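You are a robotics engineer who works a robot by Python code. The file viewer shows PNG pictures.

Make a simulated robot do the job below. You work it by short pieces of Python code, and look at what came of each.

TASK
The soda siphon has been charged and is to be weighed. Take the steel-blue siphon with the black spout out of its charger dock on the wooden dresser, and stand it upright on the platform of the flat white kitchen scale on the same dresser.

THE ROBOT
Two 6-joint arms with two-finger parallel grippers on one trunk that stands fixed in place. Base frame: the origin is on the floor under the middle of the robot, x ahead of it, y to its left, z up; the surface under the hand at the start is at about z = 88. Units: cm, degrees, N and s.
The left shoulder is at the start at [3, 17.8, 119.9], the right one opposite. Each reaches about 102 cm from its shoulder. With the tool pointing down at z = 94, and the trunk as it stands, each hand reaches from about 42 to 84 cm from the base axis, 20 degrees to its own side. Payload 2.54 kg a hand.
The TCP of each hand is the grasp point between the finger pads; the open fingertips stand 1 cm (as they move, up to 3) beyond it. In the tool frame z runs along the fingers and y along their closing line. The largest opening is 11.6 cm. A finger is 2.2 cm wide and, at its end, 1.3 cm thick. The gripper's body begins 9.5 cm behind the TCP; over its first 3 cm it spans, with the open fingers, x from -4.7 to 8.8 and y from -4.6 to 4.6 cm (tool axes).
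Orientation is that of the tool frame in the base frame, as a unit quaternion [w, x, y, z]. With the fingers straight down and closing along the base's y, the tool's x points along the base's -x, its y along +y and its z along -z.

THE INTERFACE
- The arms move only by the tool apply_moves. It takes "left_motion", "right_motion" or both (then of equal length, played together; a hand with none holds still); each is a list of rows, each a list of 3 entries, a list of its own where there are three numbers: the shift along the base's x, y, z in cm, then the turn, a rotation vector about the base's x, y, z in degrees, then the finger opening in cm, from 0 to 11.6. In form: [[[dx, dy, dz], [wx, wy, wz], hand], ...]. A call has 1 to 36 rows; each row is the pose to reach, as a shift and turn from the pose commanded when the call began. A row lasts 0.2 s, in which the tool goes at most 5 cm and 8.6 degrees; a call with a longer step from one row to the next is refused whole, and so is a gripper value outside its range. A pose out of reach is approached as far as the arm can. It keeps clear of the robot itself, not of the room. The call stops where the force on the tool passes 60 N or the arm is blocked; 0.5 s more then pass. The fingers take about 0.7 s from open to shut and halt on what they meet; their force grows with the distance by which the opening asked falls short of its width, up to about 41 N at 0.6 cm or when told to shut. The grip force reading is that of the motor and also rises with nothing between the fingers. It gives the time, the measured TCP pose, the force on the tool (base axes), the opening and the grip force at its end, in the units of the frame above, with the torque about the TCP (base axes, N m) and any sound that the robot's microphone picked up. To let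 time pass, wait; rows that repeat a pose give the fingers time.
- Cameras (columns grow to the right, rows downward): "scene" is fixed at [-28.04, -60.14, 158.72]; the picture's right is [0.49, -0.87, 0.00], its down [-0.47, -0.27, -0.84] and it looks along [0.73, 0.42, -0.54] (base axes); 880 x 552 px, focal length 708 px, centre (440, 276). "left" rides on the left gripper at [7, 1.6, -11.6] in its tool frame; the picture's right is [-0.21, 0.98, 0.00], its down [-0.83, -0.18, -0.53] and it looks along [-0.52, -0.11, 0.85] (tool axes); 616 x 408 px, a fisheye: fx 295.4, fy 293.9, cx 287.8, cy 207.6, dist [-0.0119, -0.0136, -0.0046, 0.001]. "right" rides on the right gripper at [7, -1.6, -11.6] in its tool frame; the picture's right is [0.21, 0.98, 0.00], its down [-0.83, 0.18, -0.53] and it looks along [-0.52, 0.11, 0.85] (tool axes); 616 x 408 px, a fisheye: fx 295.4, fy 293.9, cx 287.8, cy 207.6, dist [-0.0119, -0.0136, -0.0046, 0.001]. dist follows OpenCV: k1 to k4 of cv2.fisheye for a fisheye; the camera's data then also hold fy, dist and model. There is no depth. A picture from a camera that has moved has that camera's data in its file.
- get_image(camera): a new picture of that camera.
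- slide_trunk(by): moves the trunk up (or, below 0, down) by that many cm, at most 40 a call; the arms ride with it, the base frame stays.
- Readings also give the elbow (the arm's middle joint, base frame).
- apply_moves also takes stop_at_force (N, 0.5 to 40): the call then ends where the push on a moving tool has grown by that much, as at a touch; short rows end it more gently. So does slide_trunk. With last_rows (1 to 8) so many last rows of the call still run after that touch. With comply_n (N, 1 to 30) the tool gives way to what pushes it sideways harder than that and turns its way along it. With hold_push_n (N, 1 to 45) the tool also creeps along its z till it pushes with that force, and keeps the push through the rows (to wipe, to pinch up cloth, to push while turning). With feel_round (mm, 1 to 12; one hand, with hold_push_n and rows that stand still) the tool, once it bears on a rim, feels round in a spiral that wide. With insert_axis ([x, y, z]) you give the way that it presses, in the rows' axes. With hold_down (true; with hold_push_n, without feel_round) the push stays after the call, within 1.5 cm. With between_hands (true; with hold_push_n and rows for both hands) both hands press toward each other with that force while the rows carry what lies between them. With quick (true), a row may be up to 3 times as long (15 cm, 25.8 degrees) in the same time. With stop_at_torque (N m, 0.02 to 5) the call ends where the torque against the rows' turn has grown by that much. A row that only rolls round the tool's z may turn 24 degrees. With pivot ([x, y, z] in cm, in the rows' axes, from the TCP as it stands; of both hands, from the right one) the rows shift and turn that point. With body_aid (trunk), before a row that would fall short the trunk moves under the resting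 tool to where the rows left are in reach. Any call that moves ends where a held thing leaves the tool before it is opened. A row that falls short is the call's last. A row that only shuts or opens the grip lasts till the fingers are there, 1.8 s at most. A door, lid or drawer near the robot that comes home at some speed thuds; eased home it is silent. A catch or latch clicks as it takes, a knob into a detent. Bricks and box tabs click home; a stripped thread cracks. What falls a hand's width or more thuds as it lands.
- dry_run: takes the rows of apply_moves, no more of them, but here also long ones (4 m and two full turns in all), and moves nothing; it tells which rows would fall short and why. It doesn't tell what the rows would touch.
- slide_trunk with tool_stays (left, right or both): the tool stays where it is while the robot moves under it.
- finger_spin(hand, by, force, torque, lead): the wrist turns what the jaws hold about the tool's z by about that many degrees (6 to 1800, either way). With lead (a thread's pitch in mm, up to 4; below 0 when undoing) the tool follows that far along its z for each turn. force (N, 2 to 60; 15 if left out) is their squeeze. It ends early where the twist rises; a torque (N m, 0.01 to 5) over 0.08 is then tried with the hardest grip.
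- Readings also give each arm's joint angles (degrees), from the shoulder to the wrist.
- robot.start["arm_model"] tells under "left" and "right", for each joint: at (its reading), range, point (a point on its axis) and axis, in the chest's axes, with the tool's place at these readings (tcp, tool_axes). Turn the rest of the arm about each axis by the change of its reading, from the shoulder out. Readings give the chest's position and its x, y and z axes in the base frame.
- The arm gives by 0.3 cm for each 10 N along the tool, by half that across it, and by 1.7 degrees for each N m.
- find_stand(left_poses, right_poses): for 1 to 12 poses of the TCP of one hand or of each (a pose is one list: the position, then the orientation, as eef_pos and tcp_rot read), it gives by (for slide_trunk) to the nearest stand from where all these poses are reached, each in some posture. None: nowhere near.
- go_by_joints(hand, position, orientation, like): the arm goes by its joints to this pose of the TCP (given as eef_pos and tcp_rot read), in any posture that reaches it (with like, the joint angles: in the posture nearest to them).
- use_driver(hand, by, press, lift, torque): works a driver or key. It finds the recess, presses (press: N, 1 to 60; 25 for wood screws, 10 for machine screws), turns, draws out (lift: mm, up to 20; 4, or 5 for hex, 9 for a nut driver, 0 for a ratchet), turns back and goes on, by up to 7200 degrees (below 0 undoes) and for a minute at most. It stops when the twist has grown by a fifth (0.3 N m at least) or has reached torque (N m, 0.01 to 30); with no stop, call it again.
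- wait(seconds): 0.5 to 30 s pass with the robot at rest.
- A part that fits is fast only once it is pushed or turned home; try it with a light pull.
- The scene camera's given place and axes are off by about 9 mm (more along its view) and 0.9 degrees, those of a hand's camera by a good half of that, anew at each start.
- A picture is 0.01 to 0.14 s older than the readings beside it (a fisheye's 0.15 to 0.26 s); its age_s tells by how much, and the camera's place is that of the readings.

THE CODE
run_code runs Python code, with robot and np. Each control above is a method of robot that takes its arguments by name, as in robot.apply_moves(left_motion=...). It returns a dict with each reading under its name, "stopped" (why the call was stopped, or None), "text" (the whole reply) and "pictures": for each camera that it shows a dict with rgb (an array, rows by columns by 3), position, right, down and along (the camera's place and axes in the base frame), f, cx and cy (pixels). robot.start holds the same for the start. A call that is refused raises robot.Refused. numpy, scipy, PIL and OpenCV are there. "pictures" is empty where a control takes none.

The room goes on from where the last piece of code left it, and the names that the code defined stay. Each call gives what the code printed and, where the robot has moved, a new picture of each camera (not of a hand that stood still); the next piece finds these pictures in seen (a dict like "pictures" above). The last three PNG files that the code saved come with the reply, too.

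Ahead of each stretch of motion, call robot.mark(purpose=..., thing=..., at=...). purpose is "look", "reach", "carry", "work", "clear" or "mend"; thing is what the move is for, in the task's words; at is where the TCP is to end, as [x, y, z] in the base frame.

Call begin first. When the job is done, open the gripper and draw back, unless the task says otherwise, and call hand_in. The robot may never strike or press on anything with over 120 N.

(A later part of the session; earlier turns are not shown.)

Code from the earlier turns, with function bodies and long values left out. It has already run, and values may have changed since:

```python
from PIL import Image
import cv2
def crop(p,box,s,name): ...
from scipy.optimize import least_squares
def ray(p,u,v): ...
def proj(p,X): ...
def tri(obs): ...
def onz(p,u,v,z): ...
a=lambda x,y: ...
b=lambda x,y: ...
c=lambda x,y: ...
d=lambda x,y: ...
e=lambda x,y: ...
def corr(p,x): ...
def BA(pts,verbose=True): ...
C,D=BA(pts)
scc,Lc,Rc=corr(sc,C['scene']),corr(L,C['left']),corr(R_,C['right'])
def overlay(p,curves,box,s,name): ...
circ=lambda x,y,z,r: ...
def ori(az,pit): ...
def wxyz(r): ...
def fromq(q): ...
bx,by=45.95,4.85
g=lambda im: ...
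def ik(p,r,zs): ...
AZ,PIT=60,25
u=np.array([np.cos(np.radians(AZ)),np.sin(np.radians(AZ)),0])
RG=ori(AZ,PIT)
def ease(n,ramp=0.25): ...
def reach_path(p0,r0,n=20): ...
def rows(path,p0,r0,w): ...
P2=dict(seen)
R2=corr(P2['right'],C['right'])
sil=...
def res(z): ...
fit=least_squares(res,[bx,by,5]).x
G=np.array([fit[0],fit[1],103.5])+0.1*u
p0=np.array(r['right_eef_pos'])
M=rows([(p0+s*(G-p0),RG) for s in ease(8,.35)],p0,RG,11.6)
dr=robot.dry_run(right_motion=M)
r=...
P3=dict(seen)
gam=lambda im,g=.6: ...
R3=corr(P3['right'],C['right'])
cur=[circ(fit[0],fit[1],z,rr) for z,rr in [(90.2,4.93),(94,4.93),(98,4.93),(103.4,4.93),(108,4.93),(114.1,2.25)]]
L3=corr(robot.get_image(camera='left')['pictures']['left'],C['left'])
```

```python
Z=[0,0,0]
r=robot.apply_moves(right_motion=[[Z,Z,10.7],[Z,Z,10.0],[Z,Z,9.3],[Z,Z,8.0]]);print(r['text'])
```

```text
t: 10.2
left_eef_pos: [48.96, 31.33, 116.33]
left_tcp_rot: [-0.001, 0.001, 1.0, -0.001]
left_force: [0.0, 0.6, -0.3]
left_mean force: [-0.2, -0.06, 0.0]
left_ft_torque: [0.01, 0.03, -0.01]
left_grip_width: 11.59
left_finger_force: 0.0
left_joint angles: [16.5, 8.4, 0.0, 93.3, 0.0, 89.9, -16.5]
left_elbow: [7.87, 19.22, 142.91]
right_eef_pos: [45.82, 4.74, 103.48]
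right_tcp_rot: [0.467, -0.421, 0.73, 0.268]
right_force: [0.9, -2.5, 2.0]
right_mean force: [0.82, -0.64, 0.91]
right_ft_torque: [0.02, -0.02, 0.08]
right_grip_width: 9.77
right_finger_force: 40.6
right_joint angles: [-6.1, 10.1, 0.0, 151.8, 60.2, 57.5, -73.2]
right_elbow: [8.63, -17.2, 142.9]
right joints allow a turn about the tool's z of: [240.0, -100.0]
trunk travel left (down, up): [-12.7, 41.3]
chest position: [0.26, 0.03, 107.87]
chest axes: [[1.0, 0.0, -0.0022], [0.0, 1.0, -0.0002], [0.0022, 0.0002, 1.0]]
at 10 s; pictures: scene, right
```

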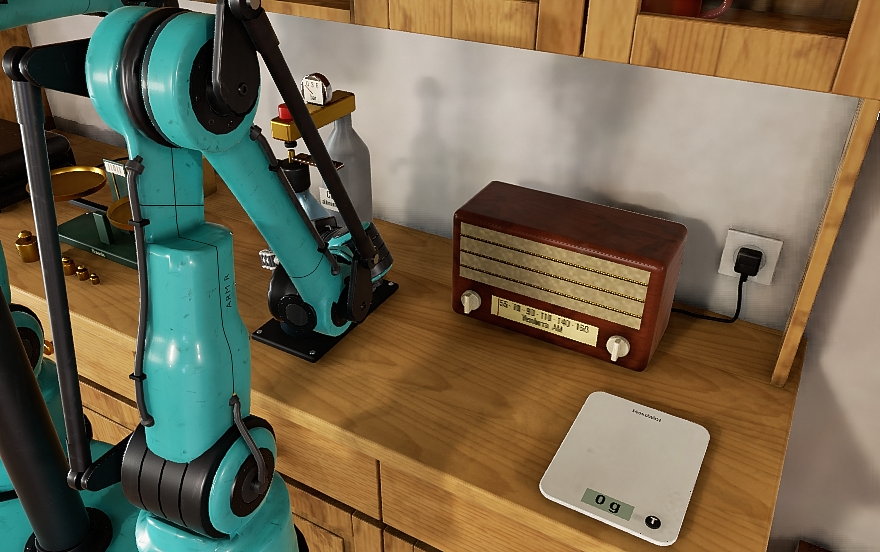

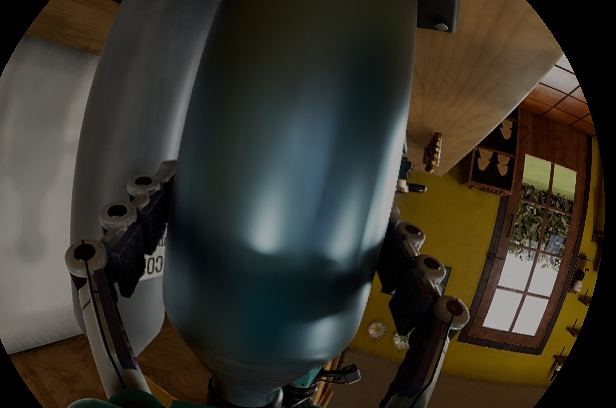

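```python
P4=dict(seen);Gm=np.array(r['right_eef_pos'])
TGT=np.array([43.2,-50.1,103.9])
robot.mark(purpose='carry',thing='steel-blue siphon',at=[float(x) for x in TGT])
r=robot.apply_moves(right_motion=[[[0,0,.28],Z,8.0],[[0,0,.55],Z,8.0]])
def show(r):
    print(r['stopped']);print('\n'.join(l for l in r['text'].split('\n') if not l.startswith(('left','chest','trunk'))))
show(r)
s5=robot.get_image(camera='scene')['pictures']['scene']
Image.fromarray(np.hstack([cv2.resize(q['rgb'][125:195,265:325],None,fx=10,fy=10,interpolation=cv2.INTER_CUBIC) for q in (P4['scene'],s5)])).save('a.png')
```

```text
None
t: 11.2
right_eef_pos: [45.91, 4.95, 103.72]
right_tcp_rot: [0.466, -0.422, 0.731, 0.267]
right_force: [0.8, 0.3, -11.3]
right_ft_torque: [0.0, 0.01, 0.01]
right_grip_width: 9.77
right_finger_force: 40.7
right_joint angles: [-6.2, 9.2, 0.0, 150.8, 60.0, 57.5, -73.0]
right_elbow: [8.59, -17.36, 142.79]
right joints allow a turn about the tool's z of: [240.0, -100.0]
at 11 s; pictures: scene, a.png
```

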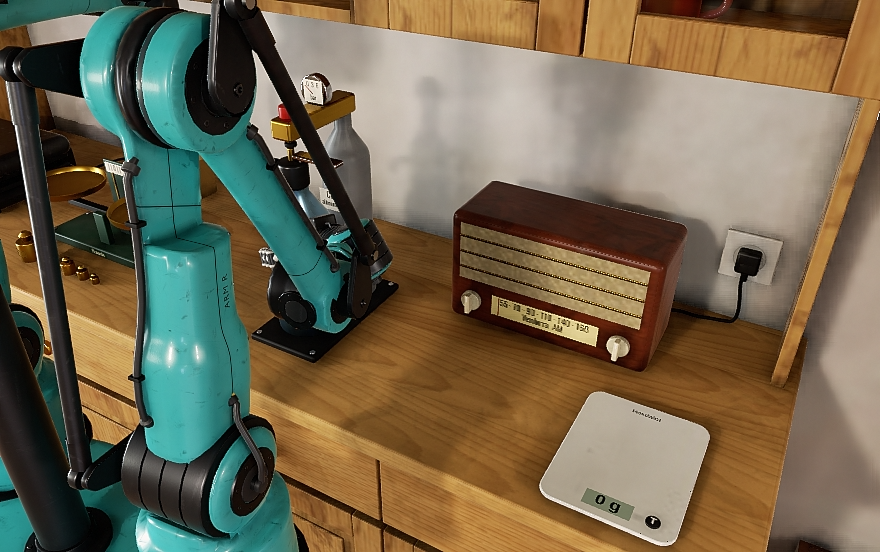

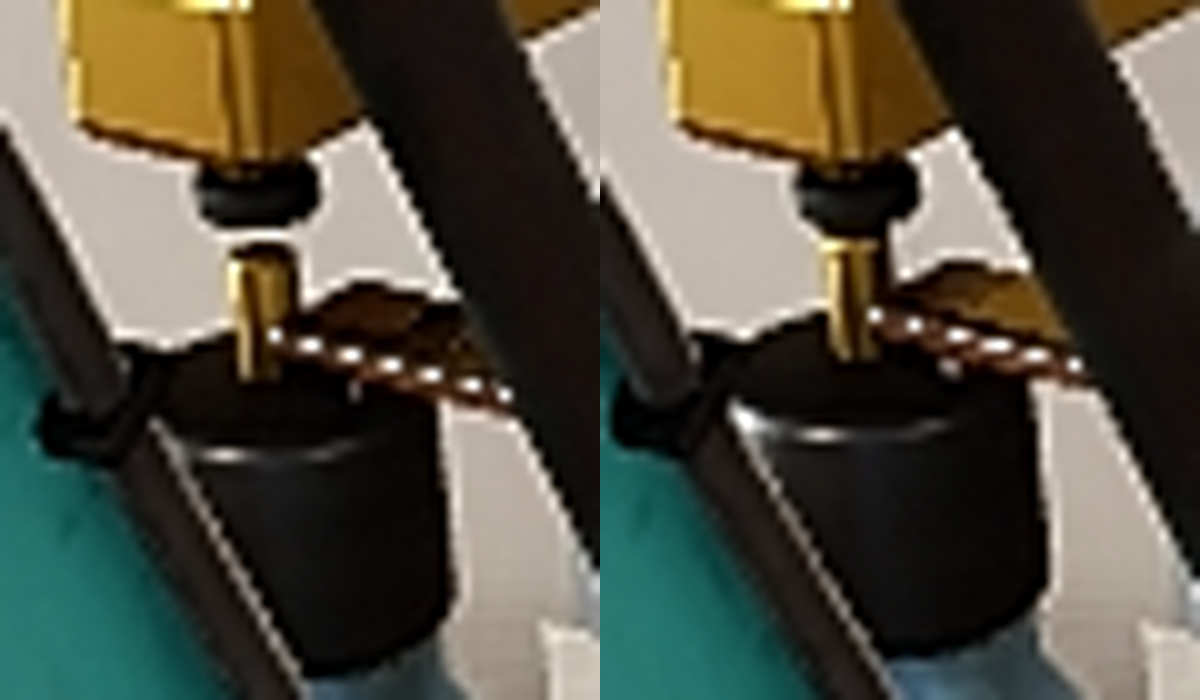

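```python
from scipy.interpolate import PchipInterpolator as PC
p0=np.array(r['right_eef_pos']);Lt=p0[1]-TGT[1]
fx=PC([0,2,5,10,20,Lt],[p0[0],p0[0]-.4,p0[0]-.9,p0[0]-1.7,TGT[0]+.3,TGT[0]])
fz=PC([0,2.2,5,9,16,28,42,49,Lt],p0[2]+np.array([0,0.08,.7,1.8,3.3,4,3.8,3.1,2.1]))
AZ2=5
fa=PC([0,8,Lt-3,Lt],[AZ,AZ,AZ2,AZ2])
n=28;t=(np.arange(n)+.5)/n;v=np.sin(np.pi*t)**1.1;ss=np.cumsum(v)/v.sum()*Lt
path=[(np.array([fx(s),p0[1]-s,fz(s)]),ori(float(fa(s)),PIT)) for s in ss]
for p,q in path[::3]: print(p,ik(p,q,108))
M=rows(path,p0,RG,8.0)
dr=robot.dry_run(right_motion=M);print(dr['text'])
if 'every row' in dr['text']:
    r=robot.apply_moves(right_motion=M);show(r)
```

```text
[ 45.88   4.82 103.72] [ -6.08  10.37 151.62  60.02  57.74 -72.88]
[ 45.43   2.49 103.82] [ -1.93   9.37 151.63  61.21  61.36 -75.25]
[ 44.54  -2.72 105.16] [  7.8    5.47 148.03  63.27  69.97 -80.21]
[ 43.73 -10.31 106.93] [ 21.16   1.05 143.02  64.44  78.39 -84.5 ]
[ 43.43 -19.4  107.64] [ 34.78  -2.   140.96  64.48  78.84 -84.72]
[ 43.31 -28.88 107.68] [ 45.64  -2.88 140.78  63.76  72.91 -81.76]
[ 43.24 -37.59 107.5 ] [ 52.81   0.16 141.41  62.66  66.94 -78.55]
[ 43.21 -44.47 106.77] [ 57.98   6.92 142.77  62.49  66.19 -78.13]
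[ 43.2  -48.75 106.08] [ 61.31  12.81 142.97  63.01  68.64 -79.49]
[ 43.2  -50.1  105.82] [ 62.27  14.75 142.89  63.18  69.5  -79.96]
every row is in reach
None
t: 18.0
right_eef_pos: [43.36, -50.21, 106.01]
right_tcp_rot: [0.537, -0.034, 0.843, 0.024]
right_force: [0.0, -0.5, -12.4]
right_ft_torque: [0.0, 0.01, 0.01]
right_grip_width: 9.77
right_finger_force: 40.0
right_joint angles: [62.6, 13.6, 0.0, 141.8, 63.3, 69.8, -80.0]
right_elbow: [6.57, -25.16, 142.11]
right joints allow a turn about the tool's z of: [250.0, -90.0]
at 18 s; pictures: scene, right
```

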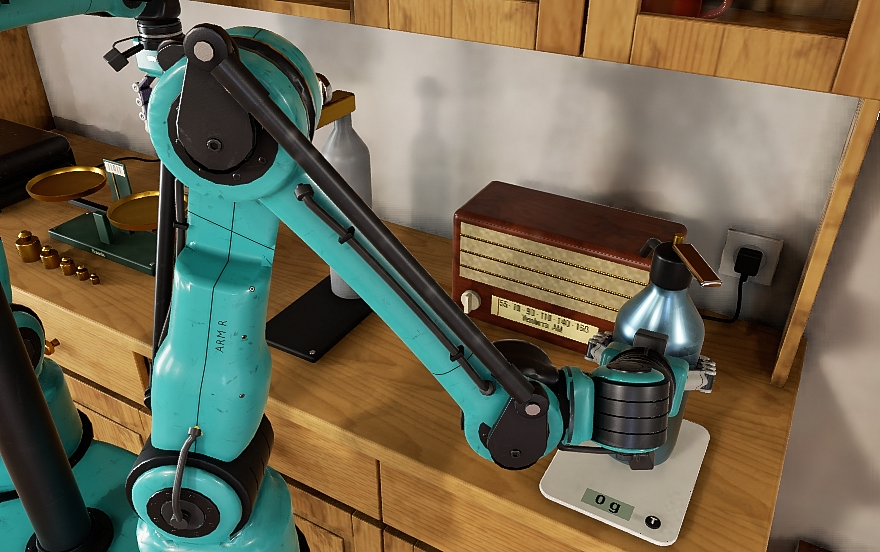

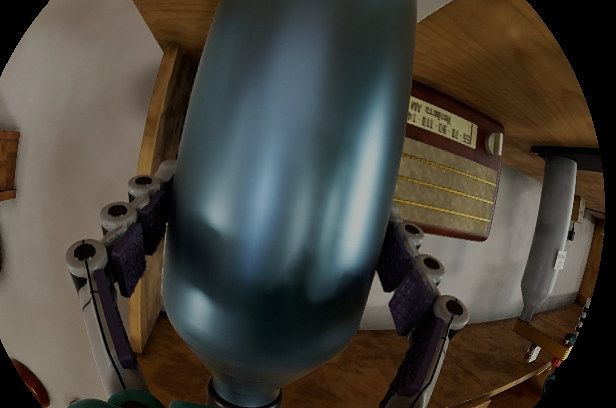

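```python
P6=dict(seen);p=np.array(r['right_eef_pos']);dz=p[2]-Gm[2]
cx,cy=p[0],p[1]
cur=[circ(cx,cy,z+dz,rr) for z,rr in [(90.2,4.93),(108,4.93),(114.1,2.25),(117.6,2.25),(119.7,.45)]]+[circ(cx,cy,89.7,4.5)]
overlay(corr(P6['scene'],C['scene']),cur,(520,210,760,552),3.4,'a.png')
Image.fromarray(np.hstack([cv2.resize(gam(q['rgb'][:,130:440]),None,fx=2,fy=2,interpolation=cv2.INTER_CUBIC) for q in (P4['right'],P6['right'])])).save('b.png')
```

```text
at 18 s; pictures: a.png, b.png
```

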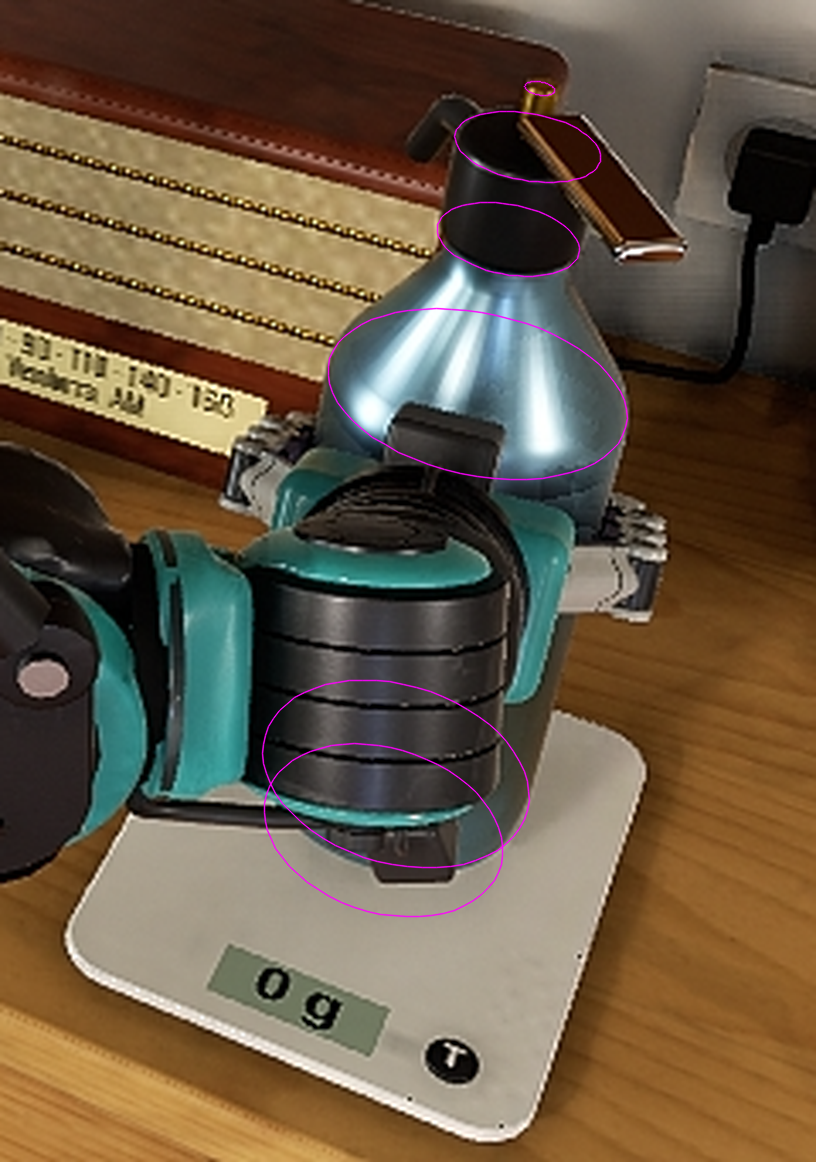

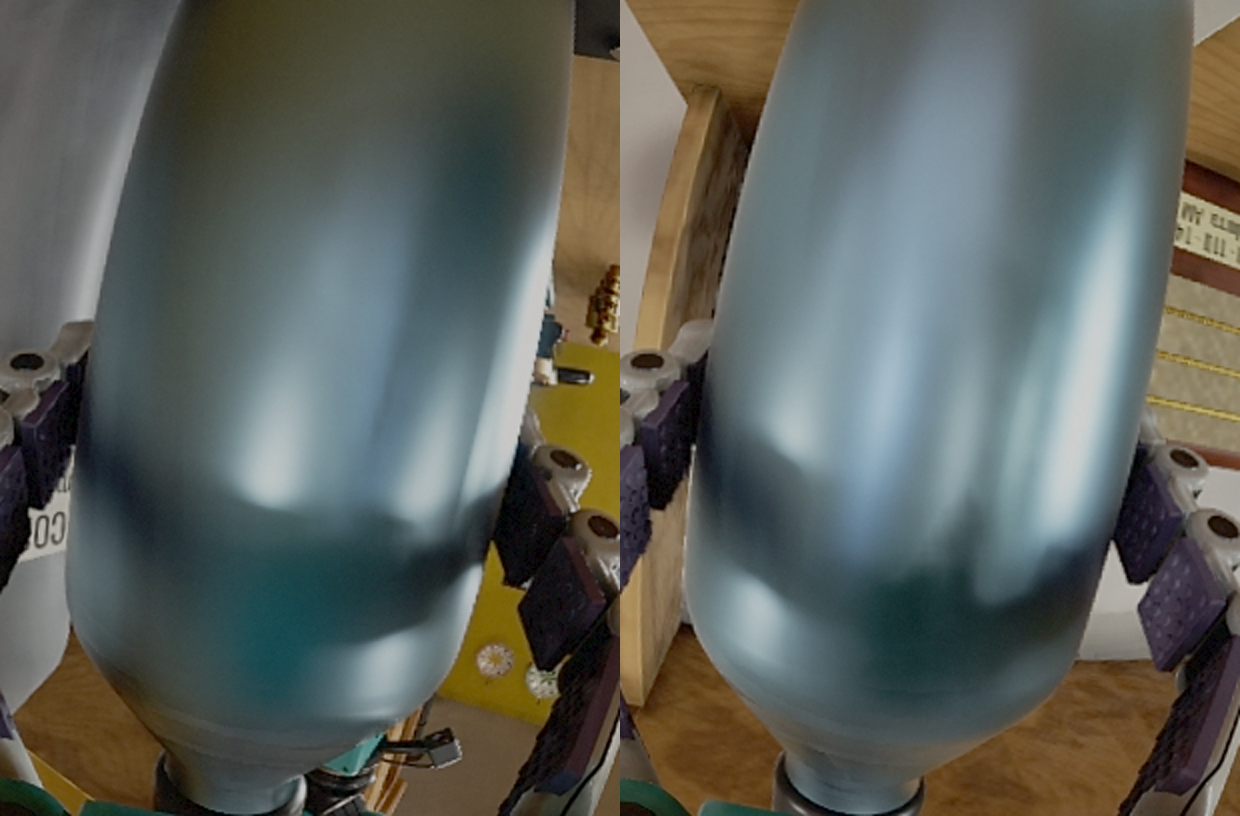

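```python
zs=[-.4,-.9,-1.35,-1.65,-1.85,-2.0,-2.15,-2.3,-2.45,-2.6,-2.75,-2.9,-3.05,-3.2]
r=robot.apply_moves(right_motion=[[[0,0,z],Z,8.0] for z in zs],stop_at_force=6);show(r)
```

```text
stopped in row 10 (right hand): the force on the tool changed by as much as was asked; the commanded pose now lies on the row's line, as far along as the tool got
t: 20.6
right_eef_pos: [43.04, -50.15, 104.02]
right_tcp_rot: [0.537, -0.036, 0.842, 0.022]
right_force: [0.5, -0.1, -8.5]
right_ft_torque: [-0.06, -0.01, -0.03]
right_grip_width: 9.77
right_finger_force: 39.9
right_joint angles: [62.6, 16.9, 0.0, 146.4, 63.5, 69.5, -80.3]
right_elbow: [7.7, -26.87, 141.8]
right joints allow a turn about the tool's z of: [250.0, -90.0]
stopped in row 10 (right hand): the force on the tool changed by as much as was asked; the commanded pose now lies on the row's line, as far along as the tool got
at 21 s; pictures: scene, right
```

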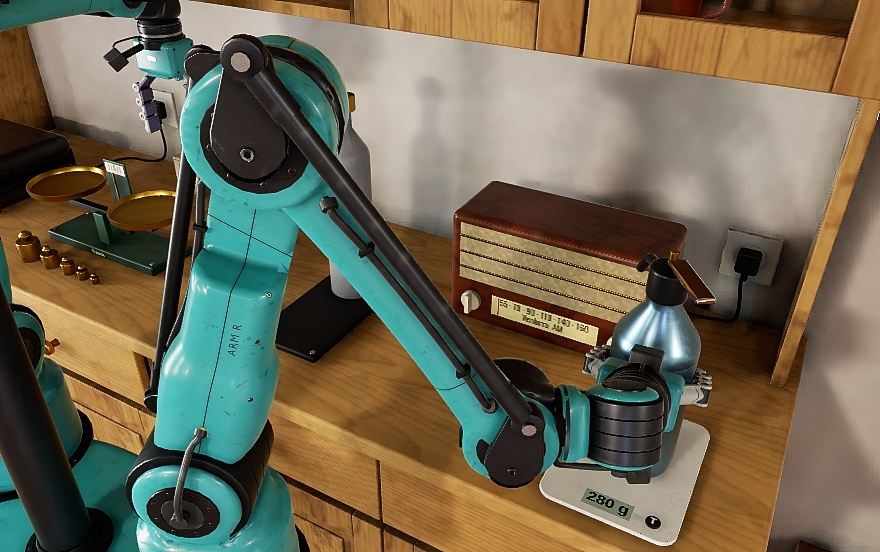

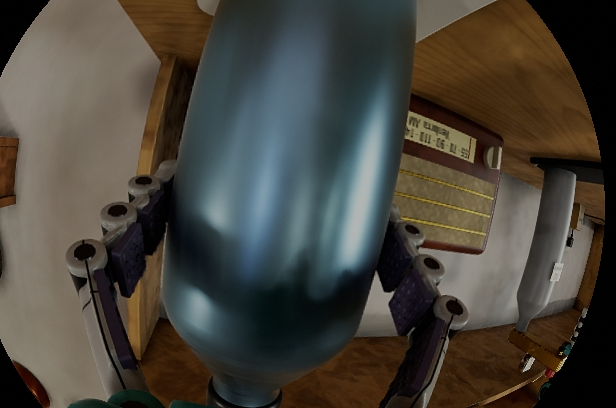

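```python
r=robot.apply_moves(right_motion=[[[0,0,-.15],Z,8.0]]);show(r)
u2=np.array([np.cos(np.radians(AZ2)),np.sin(np.radians(AZ2)),0])
END=np.array(r['right_eef_pos'])-14*u2+[0,0,4]
if r['right_force'][2]>-7:
    robot.mark(purpose='clear',thing='steel-blue siphon',at=[float(x) for x in END])
    r=robot.apply_moves(right_motion=[[Z,Z,10.2],[Z,Z,11.6]]);show(r)
```

```text
None
t: 21.0
right_eef_pos: [43.03, -50.14, 104.02]
right_tcp_rot: [0.537, -0.036, 0.842, 0.022]
right_force: [0.4, -0.4, -7.1]
right_ft_torque: [0.0, 0.03, -0.01]
right_grip_width: 9.77
right_finger_force: 40.9
right_joint angles: [62.6, 17.0, 0.0, 146.4, 63.5, 69.5, -80.3]
right_elbow: [7.7, -26.87, 141.8]
right joints allow a turn about the tool's z of: [250.0, -90.0]
at 21 s; pictures: scene
```

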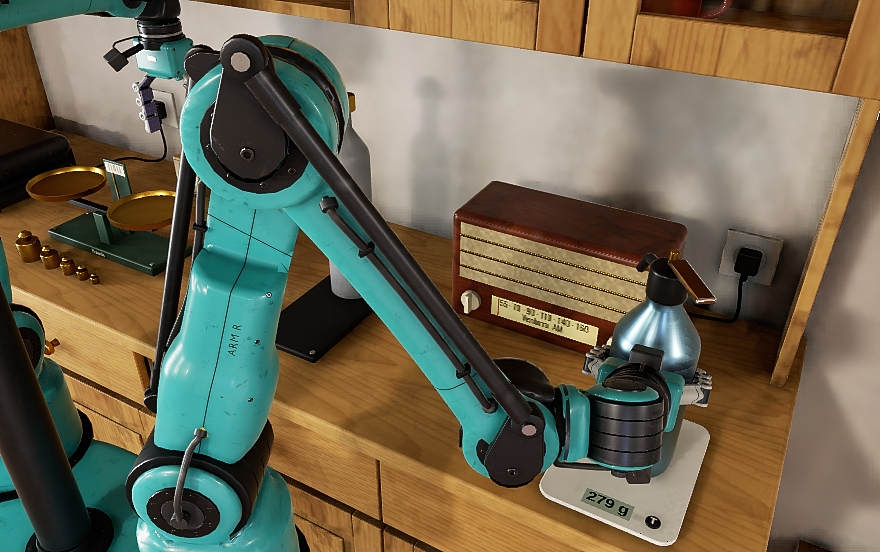

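```python
robot.mark(purpose='clear',thing='steel-blue siphon',at=[float(x) for x in END])
r=robot.apply_moves(right_motion=[[[0,0,-.18],Z,8.0],[[0,0,-.18],Z,10.2],[[0,0,-.18],Z,11.6]]);show(r)
p0=np.array(r['right_eef_pos']);R2_=ori(AZ2,PIT)
path=[(p0-14*s*u2+np.array([0,0,4*s*s]),R2_) for s in ease(10,.4)]
M=rows(path,p0,R2_,11.6);print(robot.dry_run(right_motion=M)['text'],ik(*path[-1],108))
```

```text
None
t: 22.9
right_eef_pos: [43.18, -50.22, 103.7]
right_tcp_rot: [0.537, -0.036, 0.843, 0.022]
right_force: [0.1, 0.5, 0.8]
right_mean force: [0.0, -0.2, -0.05]
right_ft_torque: [-0.02, -0.01, 0.02]
right_grip_width: 11.54
right_finger_force: 0.1
right_joint angles: [62.5, 17.8, 0.0, 147.0, 63.3, 69.5, -80.2]
right_elbow: [8.04, -27.26, 141.54]
right joints allow a turn about the tool's z of: [250.0, -90.0]
every row is in reach [ 83.53   7.83 139.95  64.99  88.67 -89.38]
at 23 s; pictures: scene, right
```

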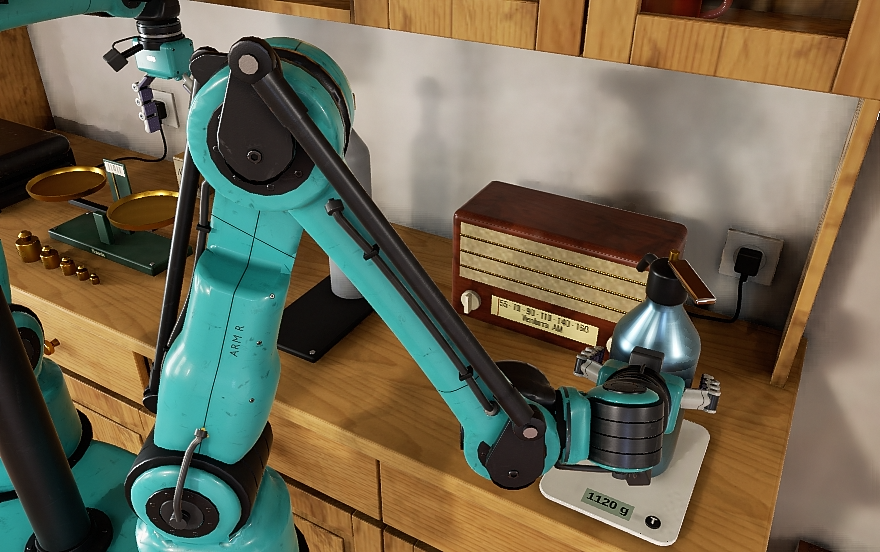

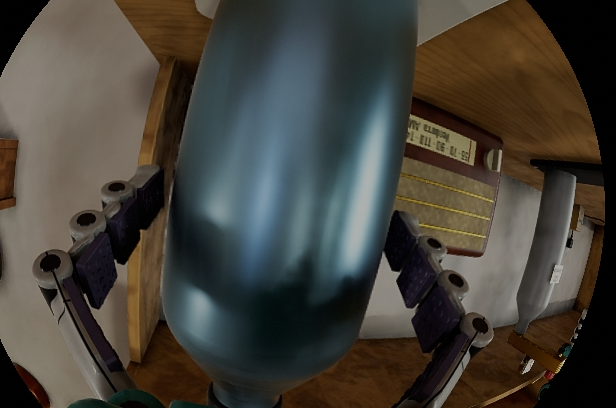

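```python
r=robot.apply_moves(right_motion=M);show(r)
Image.fromarray(robot.get_image(camera='left')['pictures']['left']['rgb']).save('a.png')
Image.fromarray(cv2.resize(gam(robot.get_image(camera='right')['pictures']['right']['rgb'])[::-1,::-1],None,fx=2,fy=2,interpolation=cv2.INTER_CUBIC)).save('b.png')
```

```text
None
t: 25.5
right_eef_pos: [29.13, -51.43, 107.65]
right_tcp_rot: [0.537, -0.036, 0.843, 0.022]
right_force: [-0.3, -0.5, -0.6]
right_ft_torque: [0.0, 0.02, -0.02]
right_grip_width: 11.54
right_finger_force: 0.0
right_joint angles: [83.8, 7.3, 0.0, 139.5, 65.1, 88.7, -89.6]
right_elbow: [3.65, -22.41, 142.98]
right joints allow a turn about the tool's z of: [260.0, -80.0]
at 26 s; pictures: scene, right, a.png, b.png
```

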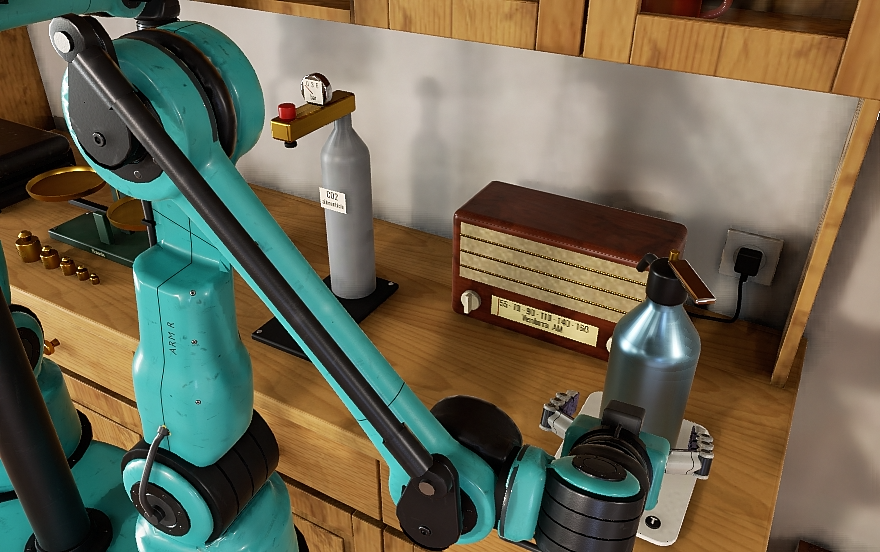

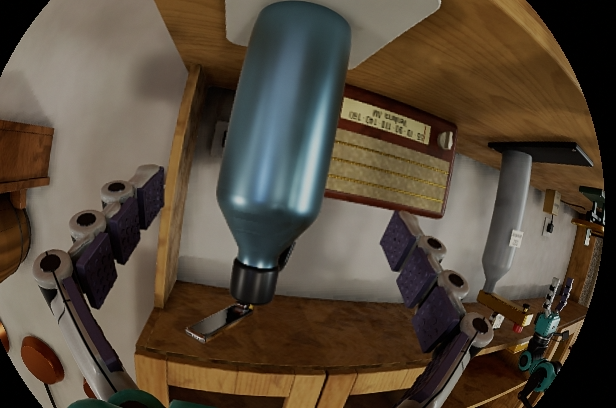

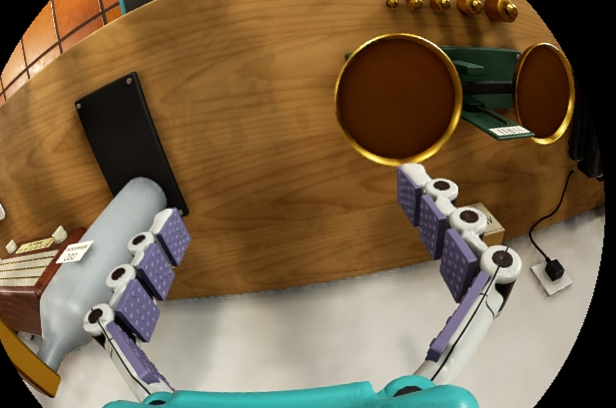

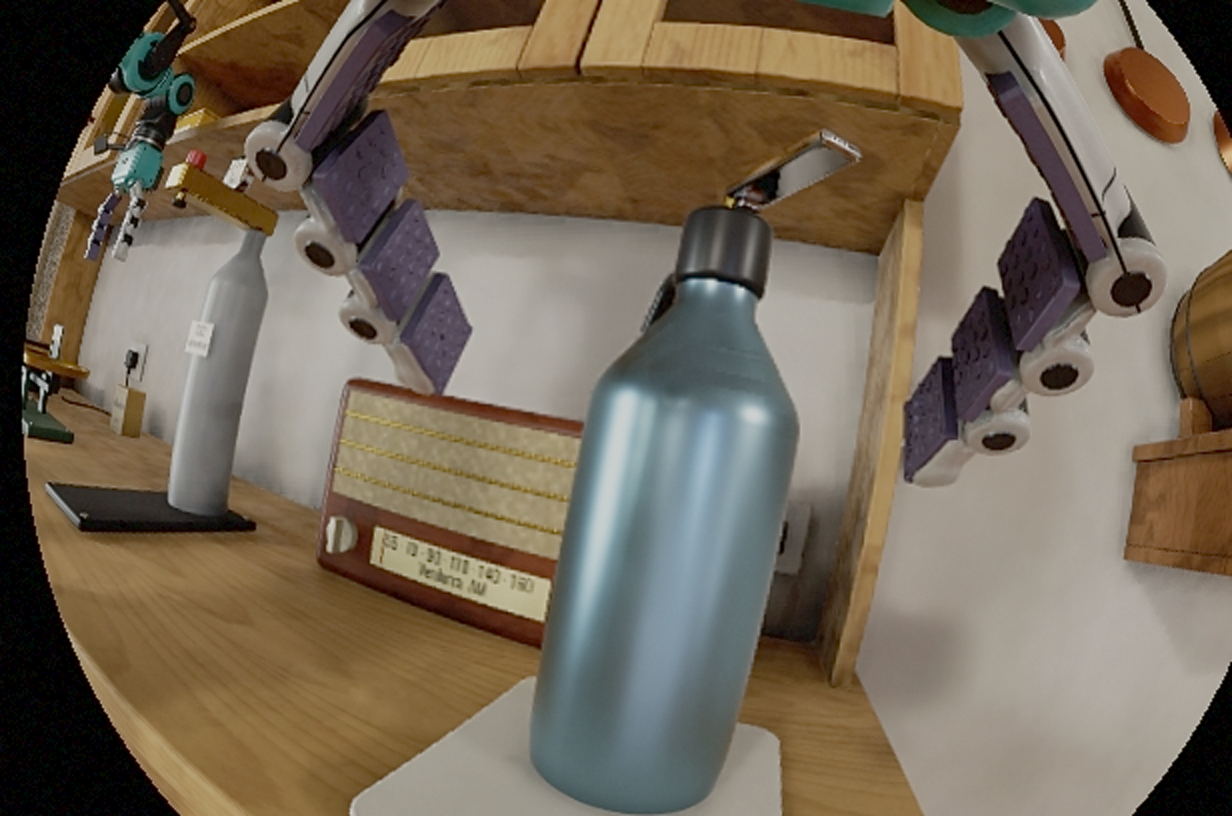

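Request:
hand_in()

```text
Handed in.
```

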